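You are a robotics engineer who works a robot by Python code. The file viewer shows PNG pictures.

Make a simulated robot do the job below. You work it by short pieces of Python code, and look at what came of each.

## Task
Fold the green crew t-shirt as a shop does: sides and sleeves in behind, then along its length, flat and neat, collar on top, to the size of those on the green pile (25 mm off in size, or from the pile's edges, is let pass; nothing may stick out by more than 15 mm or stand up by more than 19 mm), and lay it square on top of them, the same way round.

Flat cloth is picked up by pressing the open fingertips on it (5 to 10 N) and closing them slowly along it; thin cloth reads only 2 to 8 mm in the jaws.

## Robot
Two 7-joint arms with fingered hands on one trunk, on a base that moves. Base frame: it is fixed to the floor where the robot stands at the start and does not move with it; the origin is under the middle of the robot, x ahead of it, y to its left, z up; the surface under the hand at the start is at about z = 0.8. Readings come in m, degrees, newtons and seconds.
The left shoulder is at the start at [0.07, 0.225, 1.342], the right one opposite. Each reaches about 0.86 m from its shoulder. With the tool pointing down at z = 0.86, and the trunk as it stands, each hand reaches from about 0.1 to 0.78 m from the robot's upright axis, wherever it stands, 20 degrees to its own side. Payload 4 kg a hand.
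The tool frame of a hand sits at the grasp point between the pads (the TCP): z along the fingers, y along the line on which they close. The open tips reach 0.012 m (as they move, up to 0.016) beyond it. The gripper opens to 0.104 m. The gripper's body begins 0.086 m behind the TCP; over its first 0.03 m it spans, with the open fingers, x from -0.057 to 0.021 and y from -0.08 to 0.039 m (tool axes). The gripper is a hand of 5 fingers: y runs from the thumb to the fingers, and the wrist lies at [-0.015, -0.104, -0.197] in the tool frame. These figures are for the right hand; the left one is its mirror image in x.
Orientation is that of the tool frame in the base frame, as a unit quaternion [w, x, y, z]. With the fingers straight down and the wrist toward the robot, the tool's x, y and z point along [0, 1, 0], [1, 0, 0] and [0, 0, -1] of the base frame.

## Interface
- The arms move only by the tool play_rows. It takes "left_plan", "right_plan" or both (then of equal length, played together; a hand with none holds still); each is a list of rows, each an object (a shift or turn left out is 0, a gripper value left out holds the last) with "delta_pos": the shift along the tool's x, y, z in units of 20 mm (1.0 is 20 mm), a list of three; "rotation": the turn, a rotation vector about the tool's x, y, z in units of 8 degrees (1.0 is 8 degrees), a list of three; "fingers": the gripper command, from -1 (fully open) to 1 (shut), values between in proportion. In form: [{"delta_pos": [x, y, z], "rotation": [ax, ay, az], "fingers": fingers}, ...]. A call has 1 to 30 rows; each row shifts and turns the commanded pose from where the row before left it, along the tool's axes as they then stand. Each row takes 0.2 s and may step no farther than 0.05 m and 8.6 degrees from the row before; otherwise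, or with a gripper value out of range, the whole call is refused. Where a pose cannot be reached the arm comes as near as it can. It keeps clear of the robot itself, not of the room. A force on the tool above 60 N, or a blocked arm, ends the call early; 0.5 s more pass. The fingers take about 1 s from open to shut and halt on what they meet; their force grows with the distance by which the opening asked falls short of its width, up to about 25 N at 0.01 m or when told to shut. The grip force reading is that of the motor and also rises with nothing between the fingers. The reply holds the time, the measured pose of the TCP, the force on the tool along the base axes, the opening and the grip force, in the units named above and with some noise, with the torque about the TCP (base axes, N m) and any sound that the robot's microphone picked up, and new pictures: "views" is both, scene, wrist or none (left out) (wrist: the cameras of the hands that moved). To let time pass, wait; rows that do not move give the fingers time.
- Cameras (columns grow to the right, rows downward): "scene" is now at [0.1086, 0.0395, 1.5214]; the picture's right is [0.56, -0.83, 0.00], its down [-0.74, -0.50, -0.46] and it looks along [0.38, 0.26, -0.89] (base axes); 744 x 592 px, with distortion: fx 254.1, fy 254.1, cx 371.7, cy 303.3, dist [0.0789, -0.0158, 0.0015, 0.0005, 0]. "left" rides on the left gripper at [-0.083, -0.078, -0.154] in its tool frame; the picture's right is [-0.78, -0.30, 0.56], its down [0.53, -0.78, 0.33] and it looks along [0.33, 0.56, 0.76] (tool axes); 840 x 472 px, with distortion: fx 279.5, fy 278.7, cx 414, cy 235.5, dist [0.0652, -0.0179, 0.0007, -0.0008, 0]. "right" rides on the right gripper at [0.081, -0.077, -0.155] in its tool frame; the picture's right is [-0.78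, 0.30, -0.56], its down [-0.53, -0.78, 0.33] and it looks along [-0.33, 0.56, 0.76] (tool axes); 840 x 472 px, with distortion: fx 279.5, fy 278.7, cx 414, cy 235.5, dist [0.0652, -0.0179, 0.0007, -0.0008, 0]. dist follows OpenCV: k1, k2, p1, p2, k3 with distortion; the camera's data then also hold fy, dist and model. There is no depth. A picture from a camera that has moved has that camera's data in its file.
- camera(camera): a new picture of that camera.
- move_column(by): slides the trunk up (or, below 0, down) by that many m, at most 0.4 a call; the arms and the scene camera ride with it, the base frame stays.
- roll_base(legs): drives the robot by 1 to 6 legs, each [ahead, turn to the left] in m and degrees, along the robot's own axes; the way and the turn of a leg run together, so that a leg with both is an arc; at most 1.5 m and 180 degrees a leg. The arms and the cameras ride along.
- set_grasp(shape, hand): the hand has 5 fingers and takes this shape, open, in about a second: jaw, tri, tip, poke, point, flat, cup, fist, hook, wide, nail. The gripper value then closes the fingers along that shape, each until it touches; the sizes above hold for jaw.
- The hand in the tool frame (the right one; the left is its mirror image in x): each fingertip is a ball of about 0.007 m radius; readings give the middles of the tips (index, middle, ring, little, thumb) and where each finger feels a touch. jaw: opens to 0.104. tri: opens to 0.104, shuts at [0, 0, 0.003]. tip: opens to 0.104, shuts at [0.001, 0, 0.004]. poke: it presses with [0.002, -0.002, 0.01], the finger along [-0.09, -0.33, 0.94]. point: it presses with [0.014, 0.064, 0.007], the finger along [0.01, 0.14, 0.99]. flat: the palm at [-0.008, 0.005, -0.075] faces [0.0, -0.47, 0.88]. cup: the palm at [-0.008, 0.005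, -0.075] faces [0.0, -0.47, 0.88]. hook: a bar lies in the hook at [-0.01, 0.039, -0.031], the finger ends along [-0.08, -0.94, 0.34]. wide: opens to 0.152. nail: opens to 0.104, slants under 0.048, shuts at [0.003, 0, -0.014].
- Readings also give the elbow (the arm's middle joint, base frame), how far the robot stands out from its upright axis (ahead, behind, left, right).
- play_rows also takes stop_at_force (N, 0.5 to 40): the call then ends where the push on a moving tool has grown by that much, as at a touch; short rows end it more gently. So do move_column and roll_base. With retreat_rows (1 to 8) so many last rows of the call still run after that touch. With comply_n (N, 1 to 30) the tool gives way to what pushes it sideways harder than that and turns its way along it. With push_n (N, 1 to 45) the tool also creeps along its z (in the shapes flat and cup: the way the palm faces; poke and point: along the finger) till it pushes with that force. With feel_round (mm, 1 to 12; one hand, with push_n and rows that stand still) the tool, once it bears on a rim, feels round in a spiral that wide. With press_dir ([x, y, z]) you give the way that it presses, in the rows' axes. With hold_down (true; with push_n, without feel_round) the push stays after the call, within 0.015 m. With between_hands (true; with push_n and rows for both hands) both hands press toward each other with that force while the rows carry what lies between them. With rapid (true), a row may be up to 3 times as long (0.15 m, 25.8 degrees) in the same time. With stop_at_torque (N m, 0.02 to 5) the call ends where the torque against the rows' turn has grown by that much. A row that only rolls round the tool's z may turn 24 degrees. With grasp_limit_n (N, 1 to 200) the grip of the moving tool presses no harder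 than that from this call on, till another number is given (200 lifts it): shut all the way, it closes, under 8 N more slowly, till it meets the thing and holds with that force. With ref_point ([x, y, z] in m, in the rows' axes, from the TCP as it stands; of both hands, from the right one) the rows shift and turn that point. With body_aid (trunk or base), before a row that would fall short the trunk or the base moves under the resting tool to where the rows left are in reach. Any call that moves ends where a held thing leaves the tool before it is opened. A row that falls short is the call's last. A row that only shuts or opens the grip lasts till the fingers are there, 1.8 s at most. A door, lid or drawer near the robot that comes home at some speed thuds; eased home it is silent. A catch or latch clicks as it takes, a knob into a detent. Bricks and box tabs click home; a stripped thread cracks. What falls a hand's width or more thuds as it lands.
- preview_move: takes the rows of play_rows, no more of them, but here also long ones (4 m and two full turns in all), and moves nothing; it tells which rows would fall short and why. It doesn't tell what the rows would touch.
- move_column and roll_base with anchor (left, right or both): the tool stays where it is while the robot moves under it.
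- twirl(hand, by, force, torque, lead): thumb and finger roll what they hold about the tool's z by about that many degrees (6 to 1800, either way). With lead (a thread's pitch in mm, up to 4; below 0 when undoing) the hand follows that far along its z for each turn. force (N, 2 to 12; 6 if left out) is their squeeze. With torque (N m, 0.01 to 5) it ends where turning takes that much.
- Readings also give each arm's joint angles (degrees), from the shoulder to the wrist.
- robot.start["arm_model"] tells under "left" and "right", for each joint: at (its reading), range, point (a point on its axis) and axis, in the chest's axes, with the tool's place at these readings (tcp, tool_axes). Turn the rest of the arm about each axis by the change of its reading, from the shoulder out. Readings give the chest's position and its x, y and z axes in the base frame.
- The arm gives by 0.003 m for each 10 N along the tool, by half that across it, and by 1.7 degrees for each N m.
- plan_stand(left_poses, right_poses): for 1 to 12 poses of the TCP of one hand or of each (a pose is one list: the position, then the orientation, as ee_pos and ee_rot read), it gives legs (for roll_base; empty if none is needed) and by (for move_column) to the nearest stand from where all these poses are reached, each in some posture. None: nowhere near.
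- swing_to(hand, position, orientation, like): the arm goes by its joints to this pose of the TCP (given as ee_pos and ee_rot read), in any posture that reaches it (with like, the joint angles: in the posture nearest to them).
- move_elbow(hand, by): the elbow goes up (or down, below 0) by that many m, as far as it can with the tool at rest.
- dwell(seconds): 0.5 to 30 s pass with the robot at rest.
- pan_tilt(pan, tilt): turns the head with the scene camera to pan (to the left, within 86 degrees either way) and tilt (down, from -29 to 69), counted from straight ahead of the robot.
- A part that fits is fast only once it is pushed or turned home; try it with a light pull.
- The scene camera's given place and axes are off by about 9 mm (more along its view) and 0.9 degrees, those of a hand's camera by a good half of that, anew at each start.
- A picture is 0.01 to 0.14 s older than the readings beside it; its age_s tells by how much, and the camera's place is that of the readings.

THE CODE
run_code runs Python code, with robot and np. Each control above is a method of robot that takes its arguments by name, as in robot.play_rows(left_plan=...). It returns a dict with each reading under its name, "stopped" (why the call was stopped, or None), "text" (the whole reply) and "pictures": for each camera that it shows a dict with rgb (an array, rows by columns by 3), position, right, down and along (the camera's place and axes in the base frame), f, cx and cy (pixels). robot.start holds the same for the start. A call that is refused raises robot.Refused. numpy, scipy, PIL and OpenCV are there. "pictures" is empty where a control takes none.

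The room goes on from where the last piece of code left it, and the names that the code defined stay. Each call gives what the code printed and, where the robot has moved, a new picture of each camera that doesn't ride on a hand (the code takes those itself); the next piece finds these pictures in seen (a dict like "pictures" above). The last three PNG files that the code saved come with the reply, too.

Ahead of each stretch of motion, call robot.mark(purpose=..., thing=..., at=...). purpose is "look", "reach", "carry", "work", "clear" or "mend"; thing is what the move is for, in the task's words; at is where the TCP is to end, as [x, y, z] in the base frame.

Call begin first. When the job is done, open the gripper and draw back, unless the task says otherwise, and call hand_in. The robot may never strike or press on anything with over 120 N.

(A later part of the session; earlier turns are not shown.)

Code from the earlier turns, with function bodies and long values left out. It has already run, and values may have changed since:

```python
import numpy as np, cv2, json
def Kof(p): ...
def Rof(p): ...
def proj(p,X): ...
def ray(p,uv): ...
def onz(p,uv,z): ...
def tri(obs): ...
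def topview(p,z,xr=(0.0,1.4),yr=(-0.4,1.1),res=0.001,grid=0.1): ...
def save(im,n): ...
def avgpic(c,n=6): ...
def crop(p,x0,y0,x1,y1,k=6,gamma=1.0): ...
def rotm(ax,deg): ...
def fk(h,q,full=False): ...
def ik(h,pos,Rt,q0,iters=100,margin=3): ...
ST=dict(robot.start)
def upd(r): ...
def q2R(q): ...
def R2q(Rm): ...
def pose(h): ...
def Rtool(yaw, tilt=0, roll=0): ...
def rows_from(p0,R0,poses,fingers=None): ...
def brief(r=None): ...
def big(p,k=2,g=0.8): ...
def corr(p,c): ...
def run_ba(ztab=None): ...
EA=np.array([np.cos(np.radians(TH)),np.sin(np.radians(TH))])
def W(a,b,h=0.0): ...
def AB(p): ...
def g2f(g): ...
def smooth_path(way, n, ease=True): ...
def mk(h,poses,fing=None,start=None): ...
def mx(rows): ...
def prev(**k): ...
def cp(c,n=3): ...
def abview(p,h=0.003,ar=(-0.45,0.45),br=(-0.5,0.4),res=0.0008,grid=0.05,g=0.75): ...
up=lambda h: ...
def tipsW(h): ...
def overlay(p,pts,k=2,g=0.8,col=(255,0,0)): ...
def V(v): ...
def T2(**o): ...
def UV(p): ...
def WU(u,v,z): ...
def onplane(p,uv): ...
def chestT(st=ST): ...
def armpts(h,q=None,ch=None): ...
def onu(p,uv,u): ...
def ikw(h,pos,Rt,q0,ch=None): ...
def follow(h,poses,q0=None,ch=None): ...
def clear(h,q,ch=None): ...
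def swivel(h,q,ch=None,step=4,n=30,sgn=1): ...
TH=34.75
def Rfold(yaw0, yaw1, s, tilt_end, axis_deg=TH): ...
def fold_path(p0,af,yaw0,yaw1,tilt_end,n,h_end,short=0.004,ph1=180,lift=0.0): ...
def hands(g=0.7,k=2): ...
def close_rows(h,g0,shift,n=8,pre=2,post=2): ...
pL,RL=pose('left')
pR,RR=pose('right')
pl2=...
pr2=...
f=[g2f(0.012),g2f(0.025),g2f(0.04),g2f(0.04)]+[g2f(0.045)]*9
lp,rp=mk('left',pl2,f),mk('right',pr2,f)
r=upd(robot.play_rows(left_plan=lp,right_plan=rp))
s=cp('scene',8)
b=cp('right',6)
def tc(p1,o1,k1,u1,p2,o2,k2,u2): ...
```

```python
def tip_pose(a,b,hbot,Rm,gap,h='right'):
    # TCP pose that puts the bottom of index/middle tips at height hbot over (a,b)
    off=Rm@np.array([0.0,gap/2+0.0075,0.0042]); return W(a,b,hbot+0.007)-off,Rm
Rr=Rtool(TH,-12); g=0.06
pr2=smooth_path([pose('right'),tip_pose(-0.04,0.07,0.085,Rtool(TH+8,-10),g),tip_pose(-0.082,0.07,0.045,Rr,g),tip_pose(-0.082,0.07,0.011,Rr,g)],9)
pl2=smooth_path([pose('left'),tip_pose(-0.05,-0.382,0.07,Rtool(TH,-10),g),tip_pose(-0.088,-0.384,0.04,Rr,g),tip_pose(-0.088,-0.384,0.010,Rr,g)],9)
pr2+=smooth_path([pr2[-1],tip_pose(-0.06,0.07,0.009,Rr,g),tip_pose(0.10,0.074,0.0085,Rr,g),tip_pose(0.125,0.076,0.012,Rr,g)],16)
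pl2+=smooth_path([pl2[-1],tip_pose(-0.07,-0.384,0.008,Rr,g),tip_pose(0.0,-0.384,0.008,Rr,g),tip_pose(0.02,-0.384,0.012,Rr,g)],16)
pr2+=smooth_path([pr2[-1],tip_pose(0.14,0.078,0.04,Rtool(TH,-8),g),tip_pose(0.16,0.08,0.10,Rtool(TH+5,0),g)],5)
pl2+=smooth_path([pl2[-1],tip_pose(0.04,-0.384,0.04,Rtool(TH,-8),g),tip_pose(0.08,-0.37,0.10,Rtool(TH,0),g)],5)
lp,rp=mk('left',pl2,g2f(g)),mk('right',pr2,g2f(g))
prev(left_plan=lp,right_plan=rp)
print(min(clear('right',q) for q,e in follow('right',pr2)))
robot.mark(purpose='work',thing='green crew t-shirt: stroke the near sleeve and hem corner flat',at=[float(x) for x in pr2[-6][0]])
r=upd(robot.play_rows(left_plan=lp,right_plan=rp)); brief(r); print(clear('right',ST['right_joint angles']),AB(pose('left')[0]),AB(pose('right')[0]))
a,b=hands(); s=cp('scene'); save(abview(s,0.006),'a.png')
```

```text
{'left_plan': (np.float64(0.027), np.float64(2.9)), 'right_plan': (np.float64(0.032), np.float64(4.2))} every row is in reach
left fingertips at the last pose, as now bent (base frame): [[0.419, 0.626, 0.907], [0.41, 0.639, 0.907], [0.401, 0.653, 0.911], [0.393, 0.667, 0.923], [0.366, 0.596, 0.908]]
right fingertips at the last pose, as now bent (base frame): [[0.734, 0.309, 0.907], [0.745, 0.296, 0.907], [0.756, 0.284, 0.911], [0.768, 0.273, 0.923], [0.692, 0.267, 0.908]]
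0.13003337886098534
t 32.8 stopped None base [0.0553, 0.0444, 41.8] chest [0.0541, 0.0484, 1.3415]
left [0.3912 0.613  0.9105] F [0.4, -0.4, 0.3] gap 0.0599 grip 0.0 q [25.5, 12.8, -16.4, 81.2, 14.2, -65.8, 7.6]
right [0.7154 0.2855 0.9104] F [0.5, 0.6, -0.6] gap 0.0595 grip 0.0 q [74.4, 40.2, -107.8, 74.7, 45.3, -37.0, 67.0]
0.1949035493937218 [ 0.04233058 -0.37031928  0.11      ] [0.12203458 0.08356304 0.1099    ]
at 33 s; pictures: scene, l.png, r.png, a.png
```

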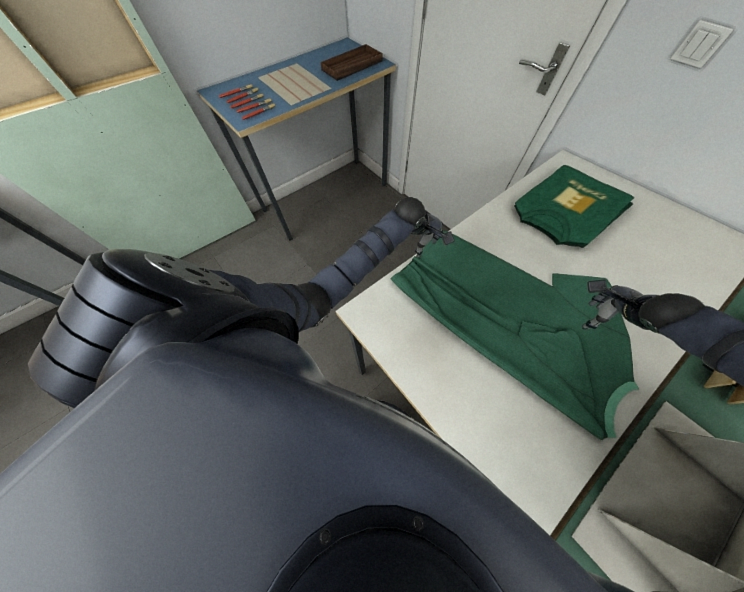

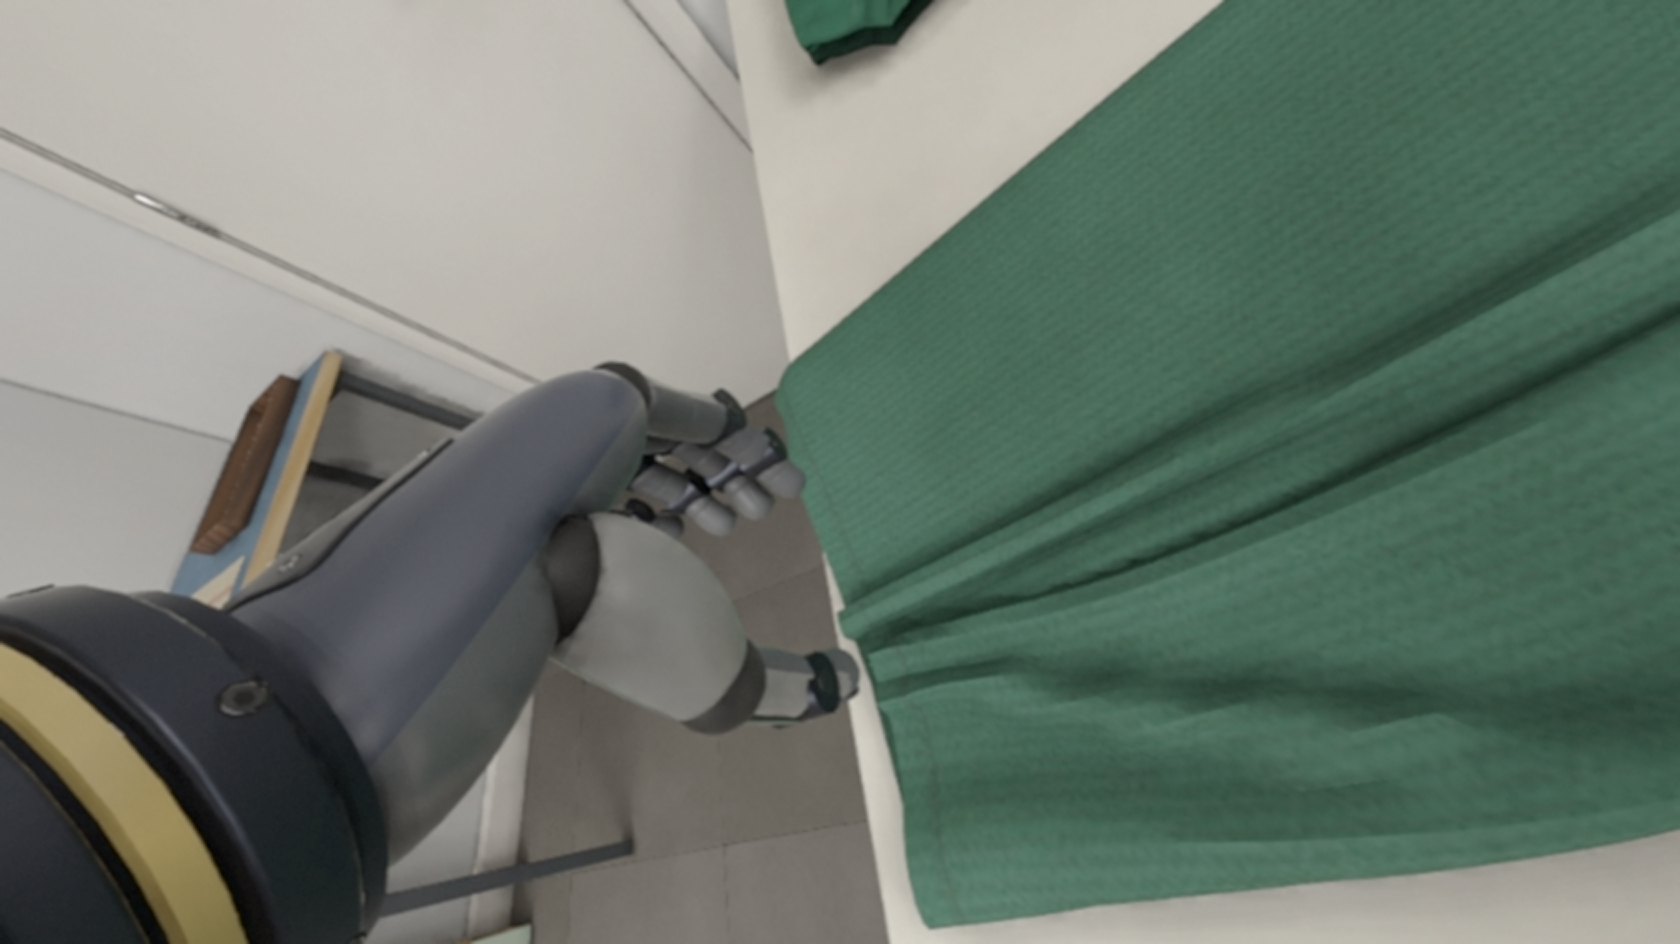

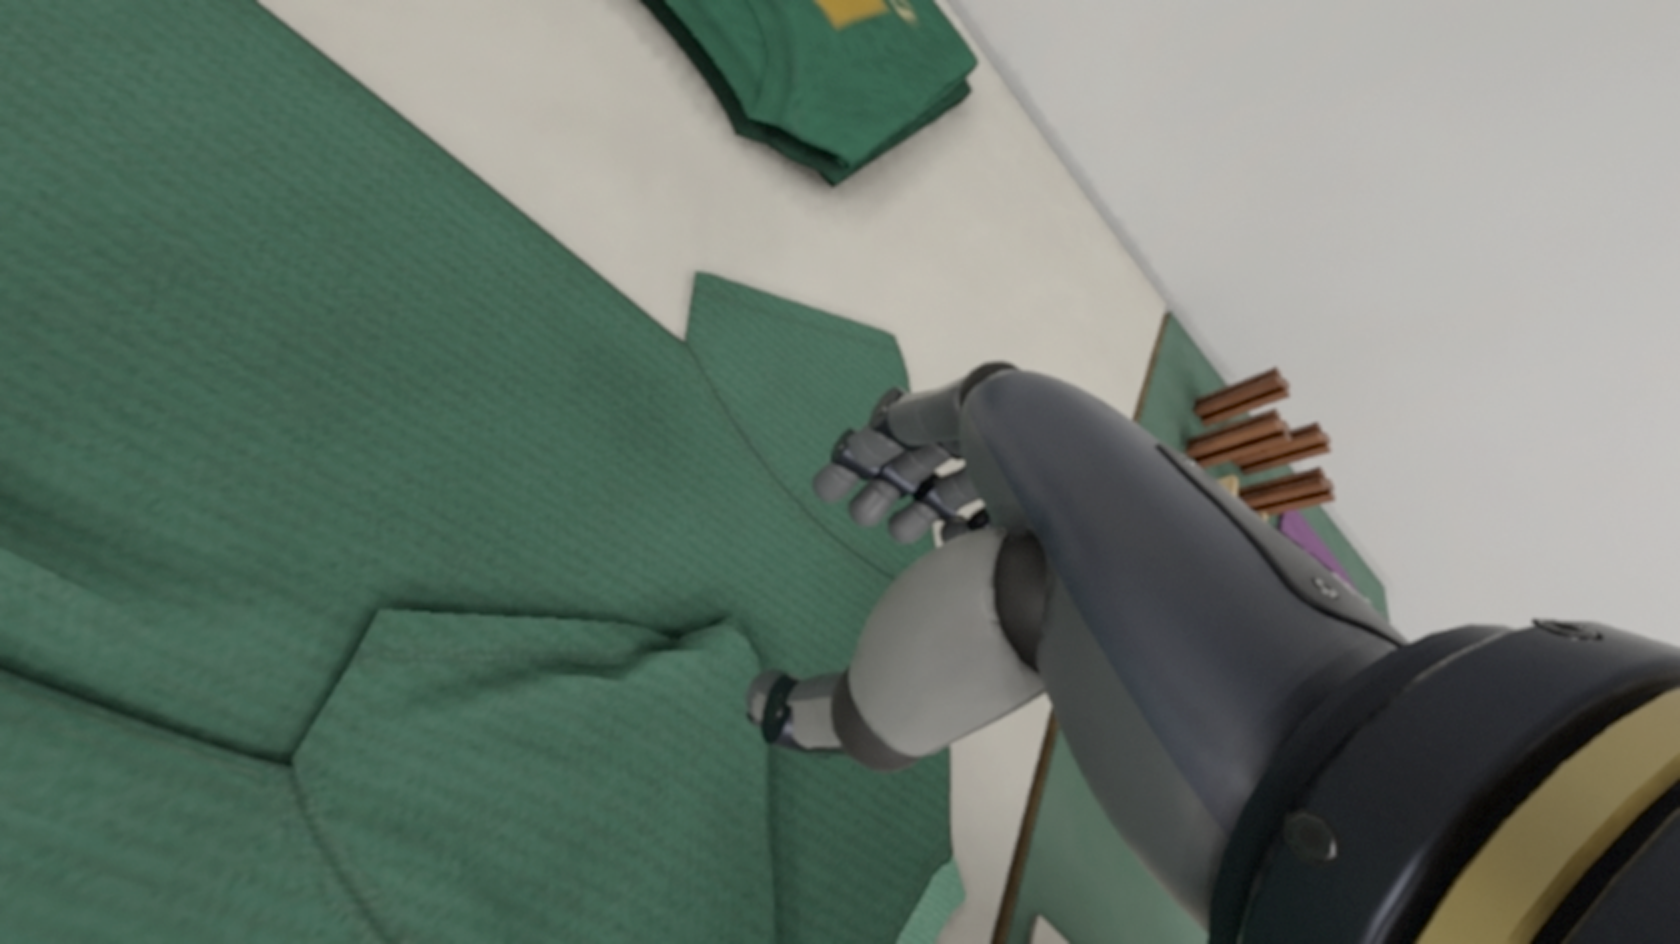

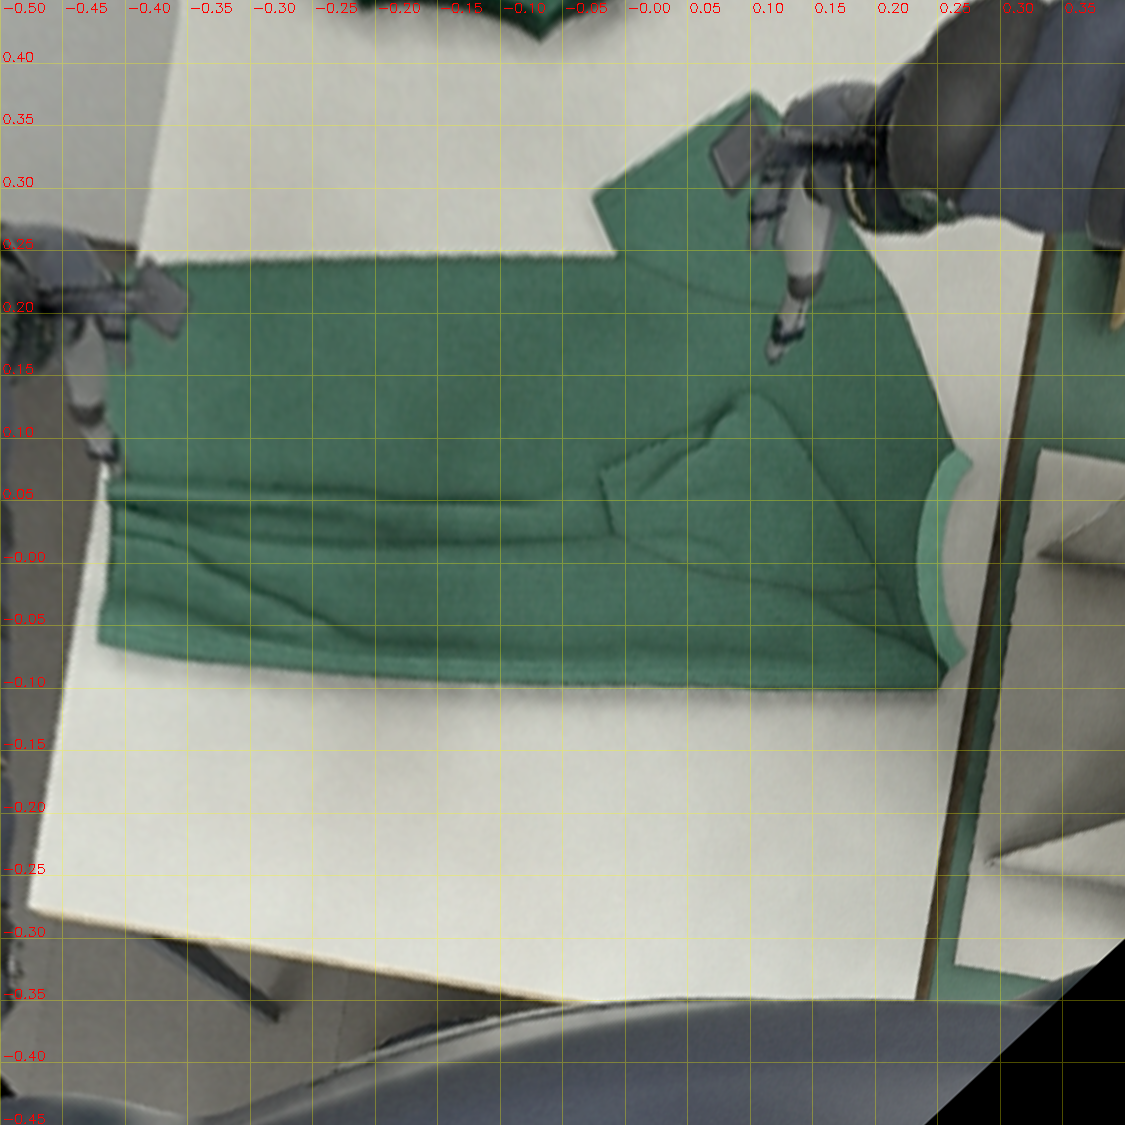

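```python
def two_pt(thumb,fing,hbot,tilt=1.0):
    t=W(*thumb);f=W(*fing); d=f-t; yaw=np.degrees(np.arctan2(d[1],d[0])); gap=np.linalg.norm(d)-0.0145
    return ((t+f)/2+up(hbot+0.0105),Rtool(yaw,tilt)),gap
(pRa,gRa)=two_pt((-0.052,0.195),(0.0,0.219),0.014,-1.5); (pRb,gRb)=two_pt((-0.094,0.195),(0.0,0.219),0.006,-1.5)
(pLa,gLa)=two_pt((-0.038,-0.39),(-0.054,-0.273),0.016,1); (pLb,gLb)=two_pt((-0.104,-0.39),(-0.103,-0.272),0.006,1)
print(gRa,gRb,gLa,gLb)
pr2=smooth_path([pose('right'),(pRa[0]+up(0.05)+0.01*np.r_[EA,0],Rtool(TH-20)),pRa],14)
pl2=smooth_path([pose('left'),(pLa[0]+up(0.05),Rtool(TH-72)),pLa],14)
res=follow('right',pr2+[pRb])
for q,e in res: print(np.round(q),np.round(UV(armpts('right',q)[3]),3),round(clear('right',q),3))
prev(left_plan=mk('left',pl2),right_plan=mk('right',pr2))
s=cp('scene',6); b=cp('right',4)
save(crop(s,490,290,650,450,7,0.6),'a.png')
```

```text
0.042771284253105384 0.08251546268507923 0.10358894952534717 0.10350423721205951
[  74.   43. -108.   78.   43.  -38.   70.] [ 0.494 -0.308  1.265] 0.187
[  73.   46. -107.   82.   40.  -40.   73.] [ 0.486 -0.324  1.266] 0.178
[  73.   49. -107.   86.   36.  -42.   77.] [ 0.477 -0.342  1.267] 0.168
[  72.   53. -107.   90.   33.  -43.   80.] [ 0.466 -0.358  1.268] 0.158
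[  70.   56. -106.   93.   31.  -45.   84.] [ 0.455 -0.373  1.268] 0.148
[  69.   59. -106.   96.   28.  -47.   88.] [ 0.445 -0.386  1.268] 0.139
[  67.   61. -106.   98.   25.  -48.   92.] [ 0.436 -0.395  1.267] 0.13
[  66.   62. -106.  100.   23.  -50.   95.] [ 0.43  -0.401  1.266] 0.123
[  64.   62. -106.  100.   22.  -52.   99.] [ 0.426 -0.404  1.263] 0.117
[  63.   62. -105.  101.   21.  -53.  102.] [ 0.425 -0.404  1.259] 0.114
[  62.   62. -105.  100.   20.  -54.  104.] [ 0.425 -0.402  1.255] 0.11
[  60.   60. -105.   98.   19.  -54.  106.] [ 0.427 -0.396  1.247] 0.103
[  58.   59. -106.   96.   19.  -54.  108.] [ 0.43  -0.39   1.238] 0.097
[  57.   57. -106.   94.   18.  -54.  110.] [ 0.431 -0.384  1.231] 0.093
[  56.   60. -108.   96.   12.  -47.  107.] [ 0.42  -0.398  1.235] 0.078
{'left_plan': (np.float64(0.014), np.float64(8.7)), 'right_plan': (np.float64(0.024), np.float64(2.9))} every row is in reach
left fingertips at the last pose, as now bent (base frame): [[0.352, 0.496, 0.824], [0.368, 0.503, 0.824], [0.382, 0.51, 0.828], [0.397, 0.516, 0.84], [0.324, 0.565, 0.824]]
right fingertips at the last pose, as now bent (base frame): [[0.699, 0.113, 0.82], [0.702, 0.096, 0.82], [0.706, 0.079, 0.824], [0.709, 0.066, 0.836], [0.626, 0.094, 0.823]]
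at 33 s; pictures: scene, a.png
```

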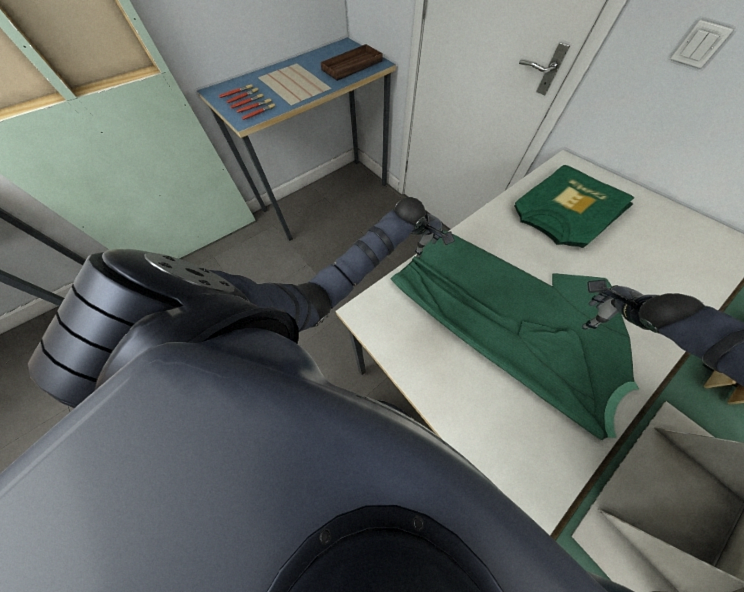

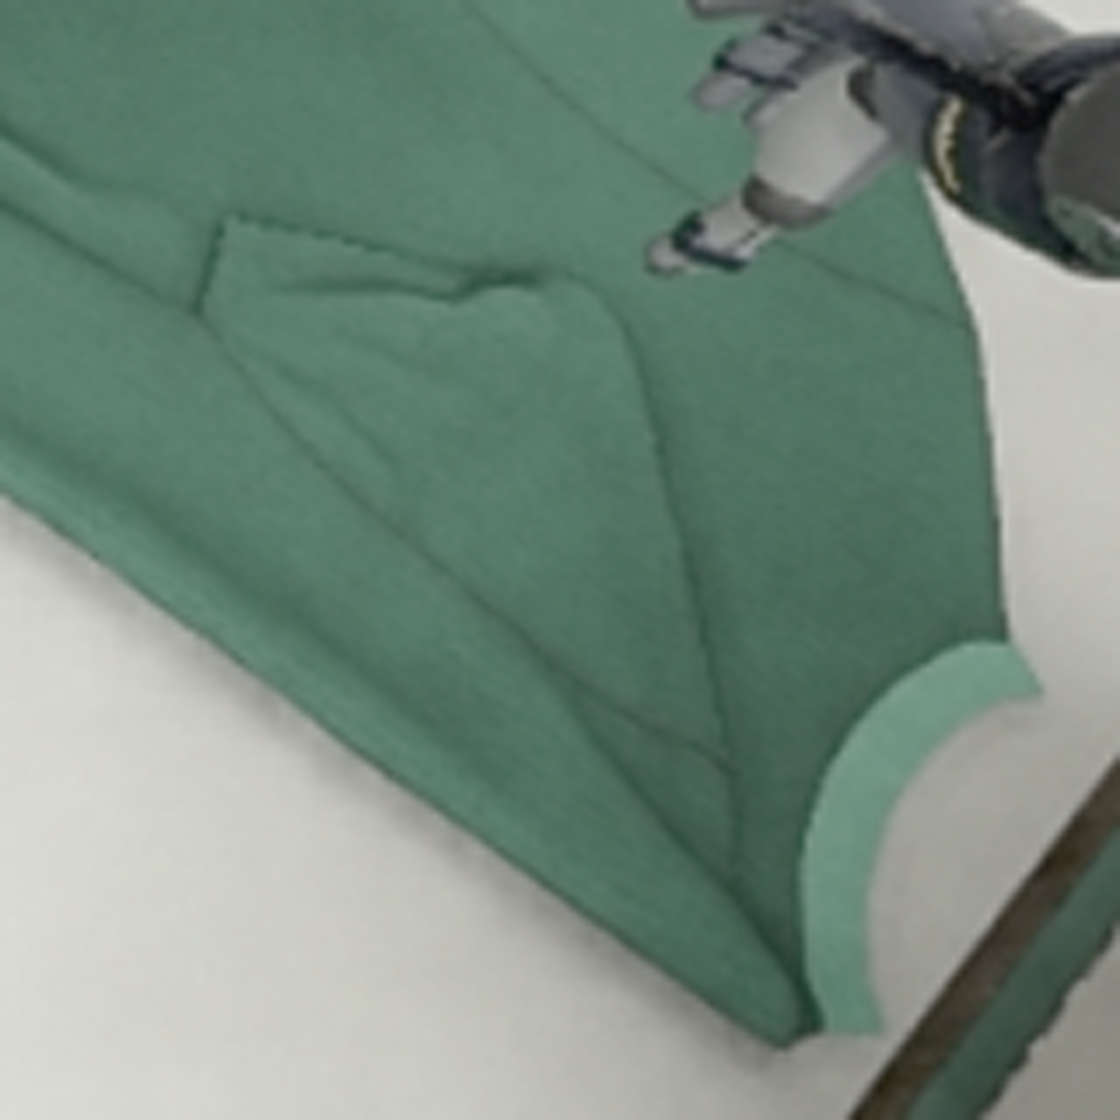

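```python
def tips_model(h,gap):
    y=gap/2+0.0072; T=np.array([[0.0058,y,0.004],[-0.0107,y,0.0043],[-0.027,y,0],[-0.043,y+0.002,-0.012],[0,-y,0.0024]])
    if h=='left': T[:,0]*=-1
    return T
def two_pt(h,thumb,fing,hbot,dh=0.0,roll=0.0):
    # thumb and finger row over the given (a,b); hbot: thumb's underside; dh: fingers' underside minus thumb's
    t=W(*thumb);f=W(*fing); d=f-t; yaw=np.degrees(np.arctan2(d[1],d[0])); gap=np.linalg.norm(d)-0.0144
    T=tips_model(h,gap); ts=np.linspace(-25,25,501)
    e=[abs((T@Rtool(yaw,x,roll).T)[:4,2].min()-(T@Rtool(yaw,x,roll).T)[4,2]-dh) for x in ts]
    Rm=Rtool(yaw,ts[int(np.argmin(e))],roll)
    return (t+up(hbot+0.007)-Rm@T[4],Rm),gap
for roll in(-15,-25):
    (pRa,gRa)=two_pt('right',(-0.052,0.195),(0.0,0.219),0.018,-0.004,roll); (pRb,gRb)=two_pt('right',(-0.094,0.195),(0.0,0.219),0.008,-0.004,roll)
    pr2=smooth_path([pose('right'),(pRa[0]+up(0.05)+0.01*np.r_[EA,0],Rtool(TH-20,0,roll)),pRa],16)
    res=follow('right',pr2+[pRb])
    print(roll,[round(float(clear('right',q)),3) for q,e in res],np.round(res[-1][0]),np.round(UV(armpts('right',res[-1][0])[3]),3))
```

```text
-15 [0.189, 0.183, 0.178, 0.171, 0.165, 0.159, 0.154, 0.149, 0.145, 0.143, 0.141, 0.139, 0.135, 0.129, 0.125, 0.122, 0.106] [  61.   52. -113.   95.   17.  -63.  101.] [ 0.449 -0.361  1.228]
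-25 [0.19, 0.186, 0.181, 0.176, 0.172, 0.167, 0.163, 0.16, 0.157, 0.156, 0.155, 0.154, 0.15, 0.145, 0.141, 0.138, 0.124] [  62.   46. -117.   92.   20.  -73.   98.] [ 0.467 -0.33   1.221]
at 33 s; pictures: none, as the robot has not moved
```

```python
(pRa,gRa)=two_pt('right',(-0.052,0.195),(0.0,0.219),0.022,-0.004,-25)
(pLa,gLa)=two_pt('left',(-0.038,-0.39),(-0.054,-0.273),0.024,0.0,0)
pr2=smooth_path([pose('right'),(pRa[0]+up(0.05)+0.01*np.r_[EA,0],Rtool(TH-20,0,-22)),pRa],16)
pl2=smooth_path([pose('left'),(pLa[0]+up(0.05),Rtool(TH-72)),pLa],16)
lp,rp=mk('left',pl2,list(np.linspace(g2f(0.06),g2f(gLa),16))),mk('right',pr2,list(np.linspace(g2f(0.06),g2f(gRa),16)))
prev(left_plan=lp,right_plan=rp)
robot.mark(purpose='mend',thing='green crew t-shirt: draw the dragged near fold back out',at=[float(x) for x in pRa[0]])
r=upd(robot.play_rows(left_plan=lp,right_plan=rp)); brief(r); print(clear('right',ST['right_joint angles']),AB(tipsW('left')),AB(tipsW('right')))
a,b=hands()
```

```text
{'left_plan': (np.float64(0.012), np.float64(7.7)), 'right_plan': (np.float64(0.021), np.float64(3.3))} every row is in reach
left fingertips at the last pose, as now bent (base frame): [[0.352, 0.496, 0.832], [0.368, 0.503, 0.832], [0.382, 0.51, 0.836], [0.397, 0.516, 0.848], [0.324, 0.565, 0.832]]
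right fingertips at the last pose, as now bent (base frame): [[0.699, 0.111, 0.825], [0.702, 0.096, 0.832], [0.705, 0.083, 0.843], [0.708, 0.075, 0.86], [0.626, 0.094, 0.829]]
t 36.7 stopped None base [0.0553, 0.0444, 41.8] chest [0.0537, 0.048, 1.3432]
left [0.3406 0.5313 0.8353] F [-1.4, 0.8, -0.4] gap 0.0989 grip 0.0 q [38.7, 18.5, -34.3, 49.7, 72.5, -83.2, -99.3]
right [0.6633 0.101  0.8312] F [-0.3, -1.9, 1.0] gap 0.0425 grip 0.0 q [63.1, 42.9, -112.4, 86.8, 28.3, -77.2, 98.4]
0.13917510681052175 [[-0.05981332 -0.27569957  0.03270518]
 [-0.04273117 -0.27218992  0.03084435]
 [-0.02695339 -0.26953004  0.03477458]
 [-0.01111802 -0.27036478  0.05456812]
 [-0.0381709  -0.39051595  0.03247086]] [[ 0.00257783  0.21464245  0.02527946]
 [-0.00591278  0.22805821  0.03195681]
 [-0.01030402  0.23998306  0.04152419]
 [-0.01170069  0.24799981  0.05868231]
 [-0.05289115  0.19490392  0.02853548]]
at 37 s; pictures: scene, l.png, r.png
```

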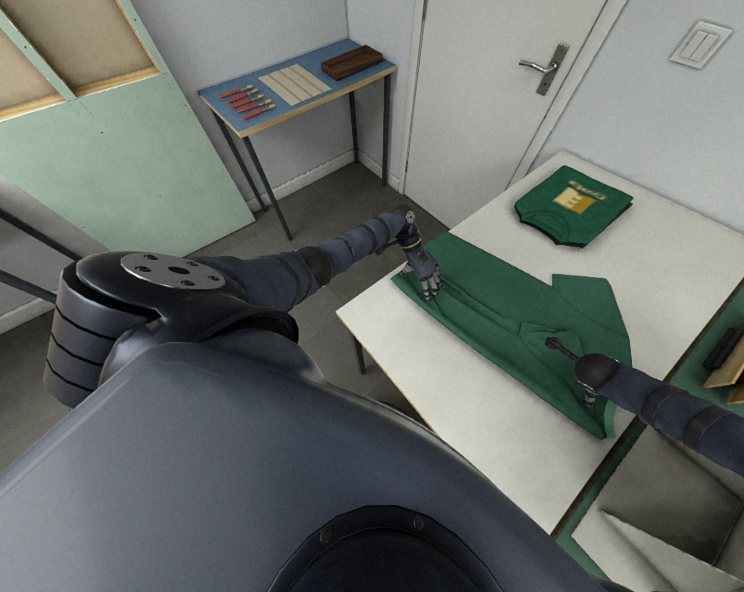

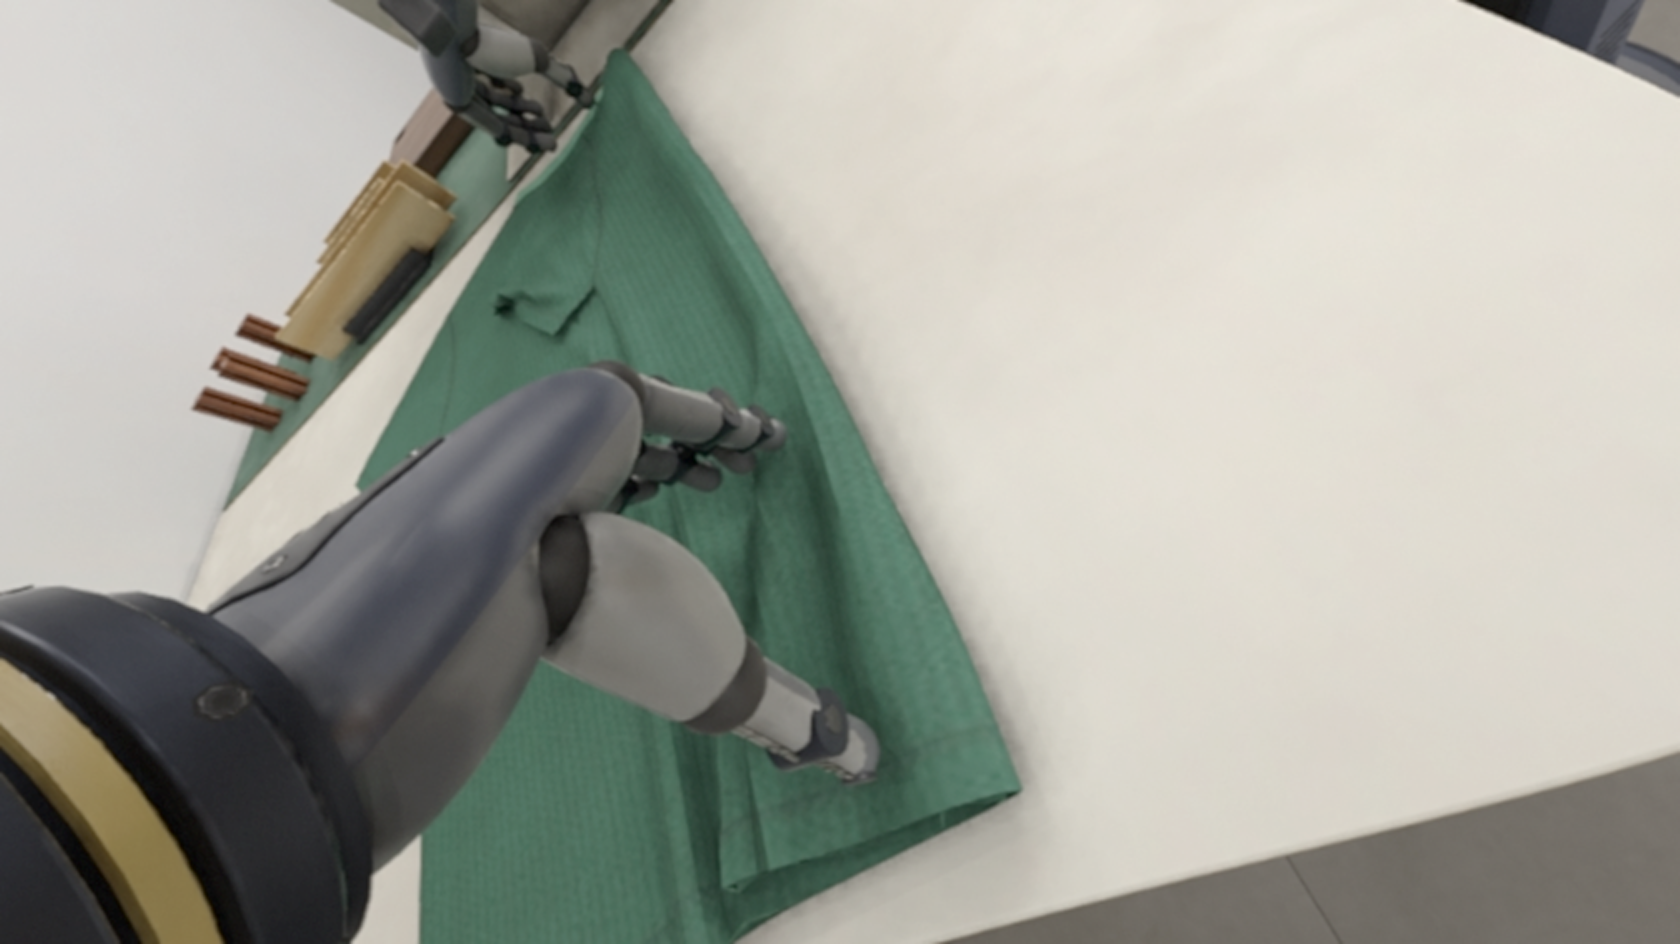

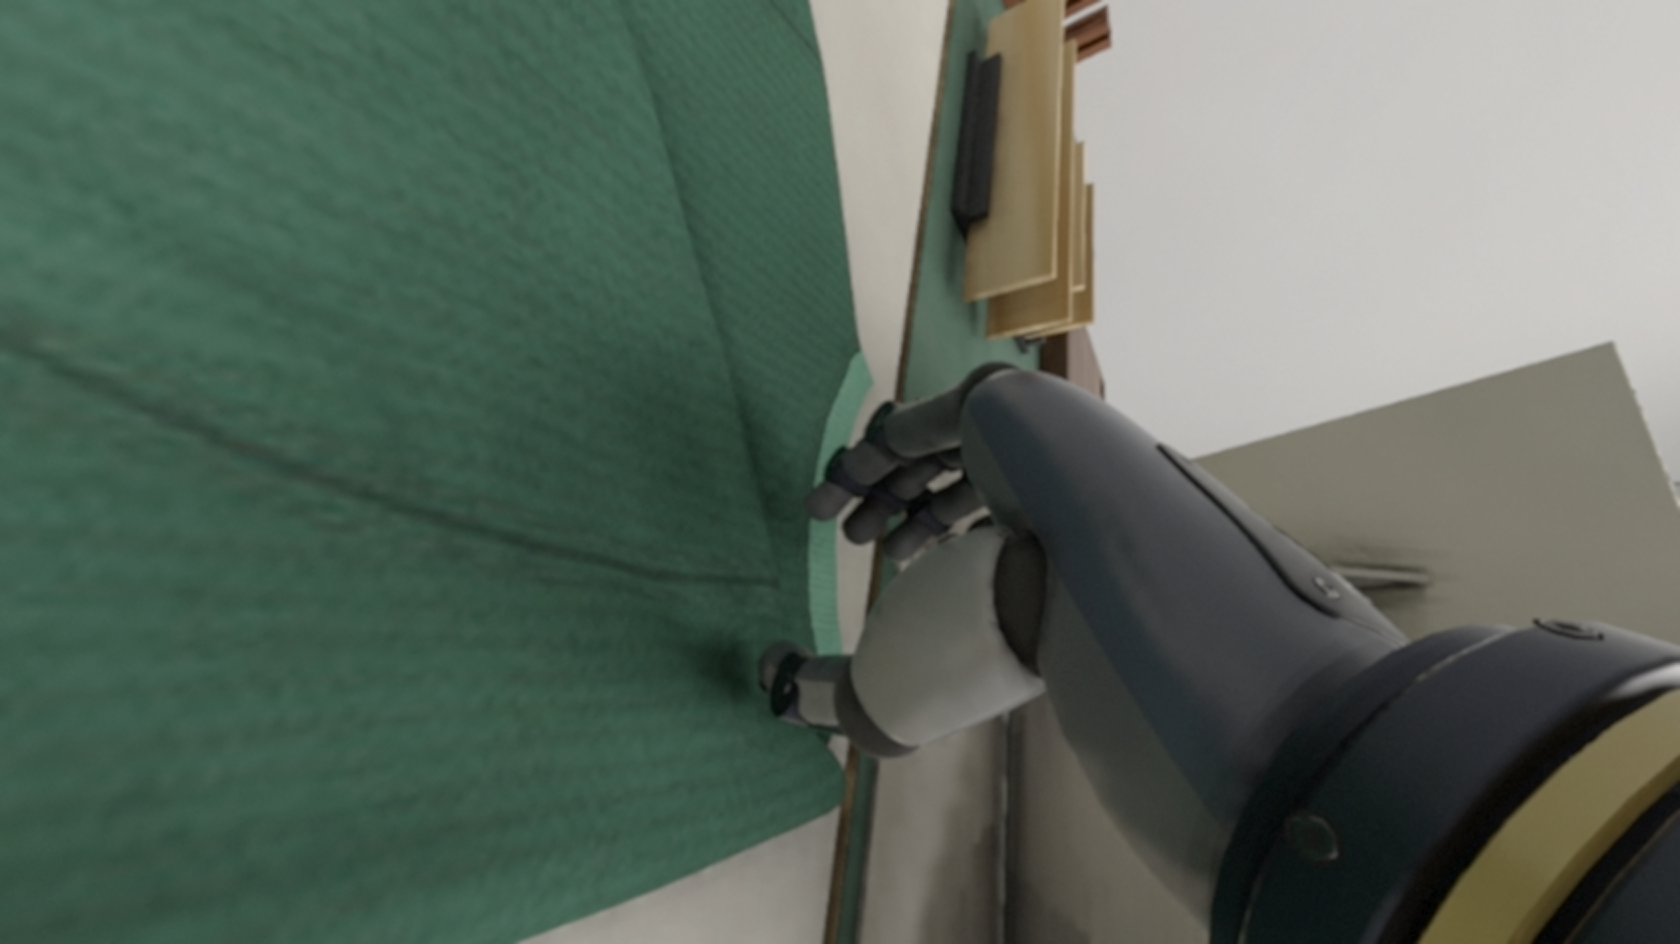

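```python
pL,RL=pose('left');pR,RR=pose('right')
F0=(np.array(ST['left_wrist_force']),np.array(ST['right_wrist_force']))
pl2=[(pL-up(d),RL) for d in(0.007,0.013,0.017,0.019,0.019,0.019)]
pr2=[(pR-up(d),RR) for d in(0.006,0.012,0.015,0.017,0.017,0.017)]
r=upd(robot.play_rows(left_plan=mk('left',pl2),right_plan=mk('right',pr2))); brief(r); print(AB(tipsW('left'))[:,2]-0.007,AB(tipsW('right'))[:,2]-0.007)
print([ (k,v) for k,v in r.items() if 'mean' in k or 'touch' in k or 'feel' in k])
a,b=hands()
```

```text
t 38.0 stopped None base [0.0553, 0.0444, 41.8] chest [0.0535, 0.0481, 1.3433]
left [0.3411 0.531  0.8164] F [-0.9, 0.4, 0.6] gap 0.0988 grip 0.1 q [39.3, 16.8, -34.5, 44.4, 72.1, -81.2, -102.7]
right [0.6641 0.1015 0.8151] F [-1.2, -1.7, 4.1] gap 0.0426 grip 0.0 q [61.1, 41.4, -112.2, 83.6, 27.5, -75.5, 98.9]
[0.00633275 0.00494435 0.00887458 0.02866812 0.00657086] [0.00126653 0.00885681 0.01842419 0.03558231 0.00562623]
[('left_mean force', [-0.86, 0.23, 0.45]), ('right_mean force', [-1.16, -1.66, 3.64]), ('right_touch', [[0.0098, 0.0297, 0.012], None, None, None, None])]
at 38 s; pictures: scene, l.png, r.png
```

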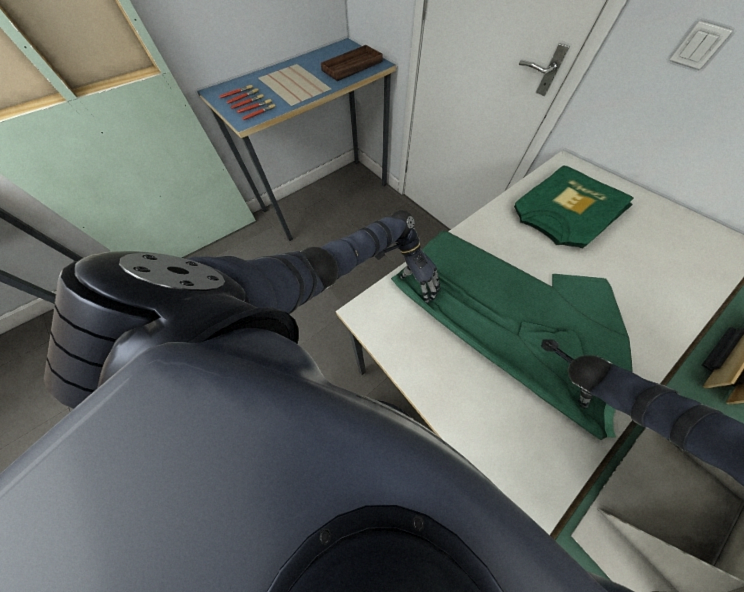

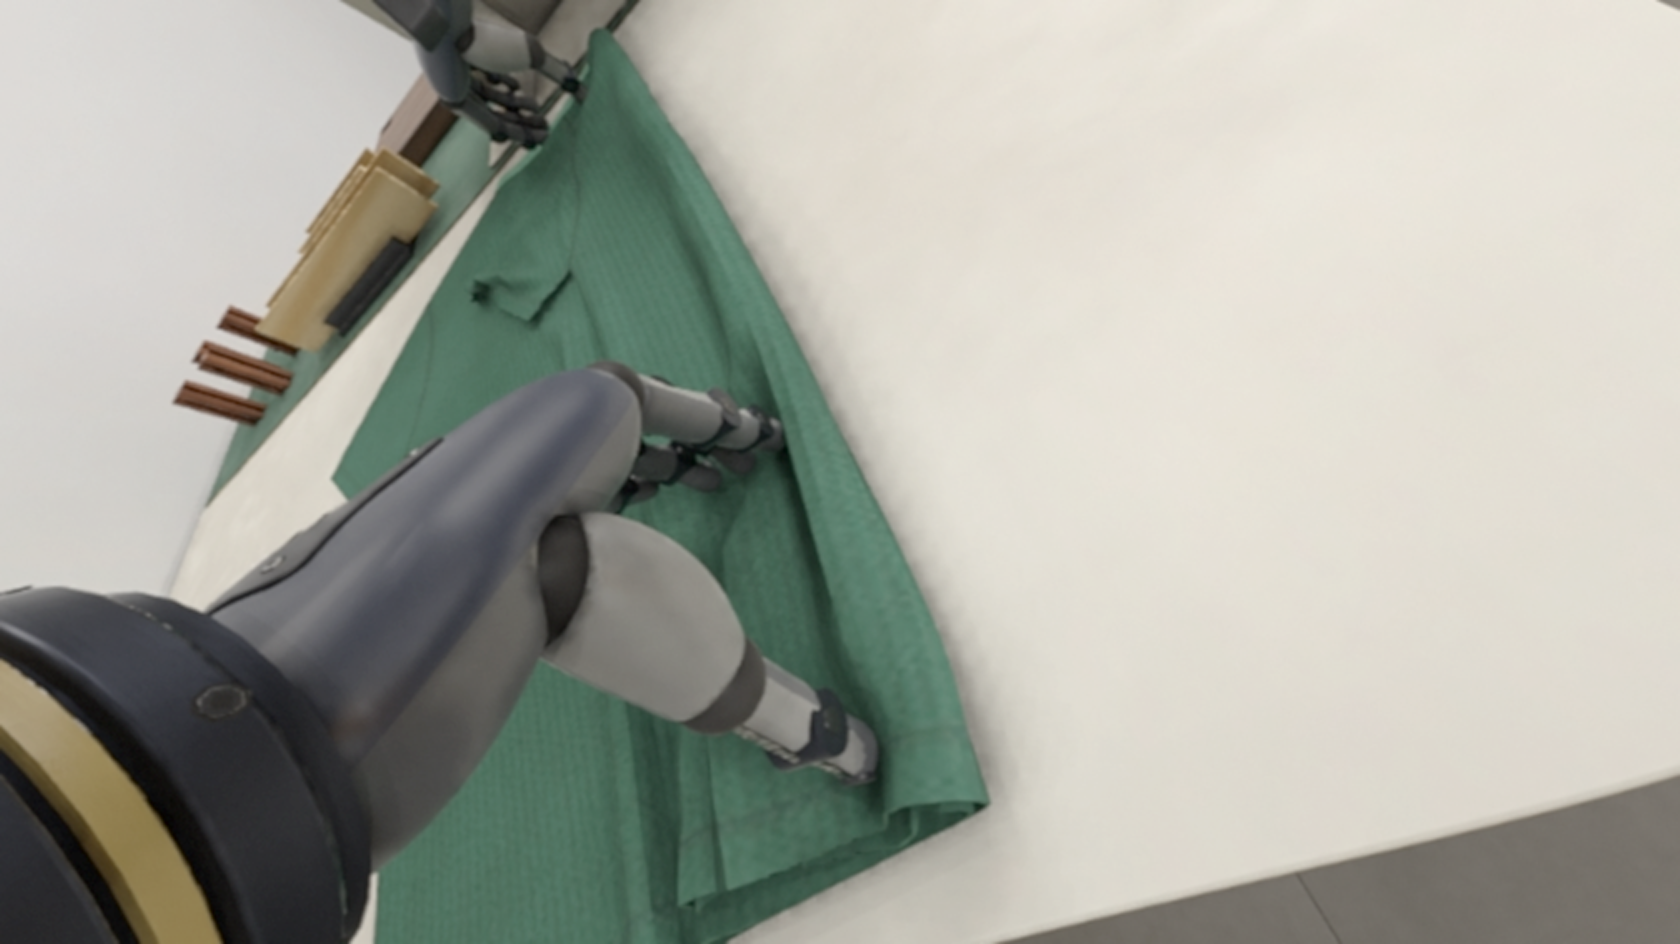

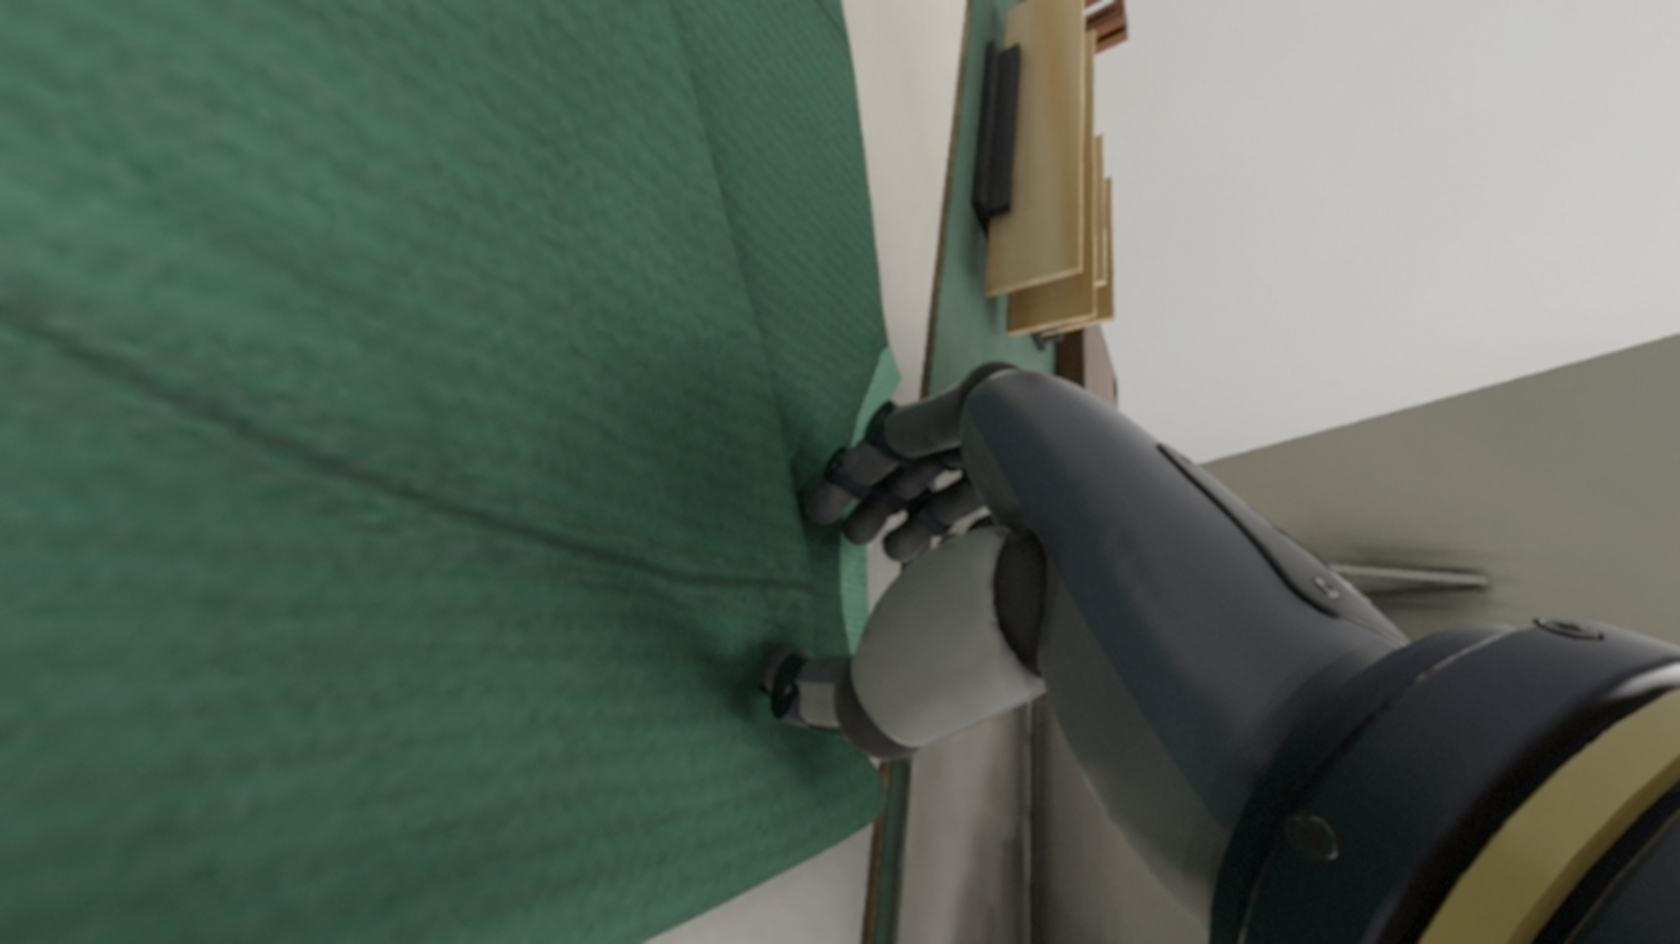

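```python
n=10
startR=(pr2[-1][0],pr2[-1][1])
pl2=[];pr2=[];fl=[];fr=[]
for i in range(1,n+1):
    t=i/n
    p,g=two_pt('left',(-0.038-0.064*t,-0.3905),(-0.054-0.047*t,-0.273+0.001*t),0.0052,0.0,0); pl2.append(p)
    p,g=two_pt('right',(-0.052-0.040*t,0.195),(0.0,0.219),0.0048,-0.004,-25); pr2.append(p); fr.append(g2f(g))
lp,rp=mk('left',pl2),mk('right',pr2,fr,start=startR)
r=upd(robot.play_rows(left_plan=lp,right_plan=rp)); brief(r); print(clear('right',ST['right_joint angles']),np.round(AB(tipsW('left')),3),np.round(AB(tipsW('right')),3))
a,b=hands(); s=cp('scene'); save(abview(s,0.006),'a.png')
```

```text
t 40.5 stopped None base [0.0553, 0.0444, 41.8] chest [0.0539, 0.0482, 1.3424]
left [0.2951 0.4993 0.8164] F [-0.5, -0.1, -0.4] gap 0.0987 grip 0.0 q [24.8, 25.0, -30.8, 68.5, 71.8, -77.3, -87.2]
right [0.6471 0.0893 0.815 ] F [0.6, -0.6, 1.0] gap 0.0829 grip 0.1 q [62.3, 45.3, -116.9, 91.3, 20.6, -72.6, 97.9]
0.12445541117981597 [[-0.107 -0.271  0.014]
 [-0.089 -0.273  0.012]
 [-0.073 -0.273  0.016]
 [-0.058 -0.276  0.036]
 [-0.103 -0.391  0.013]] [[ 0.     0.215  0.008]
 [-0.004  0.229  0.015]
 [-0.007  0.243  0.027]
 [-0.007  0.25   0.046]
 [-0.096  0.194  0.012]]
at 41 s; pictures: scene, l.png, r.png, a.png
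```

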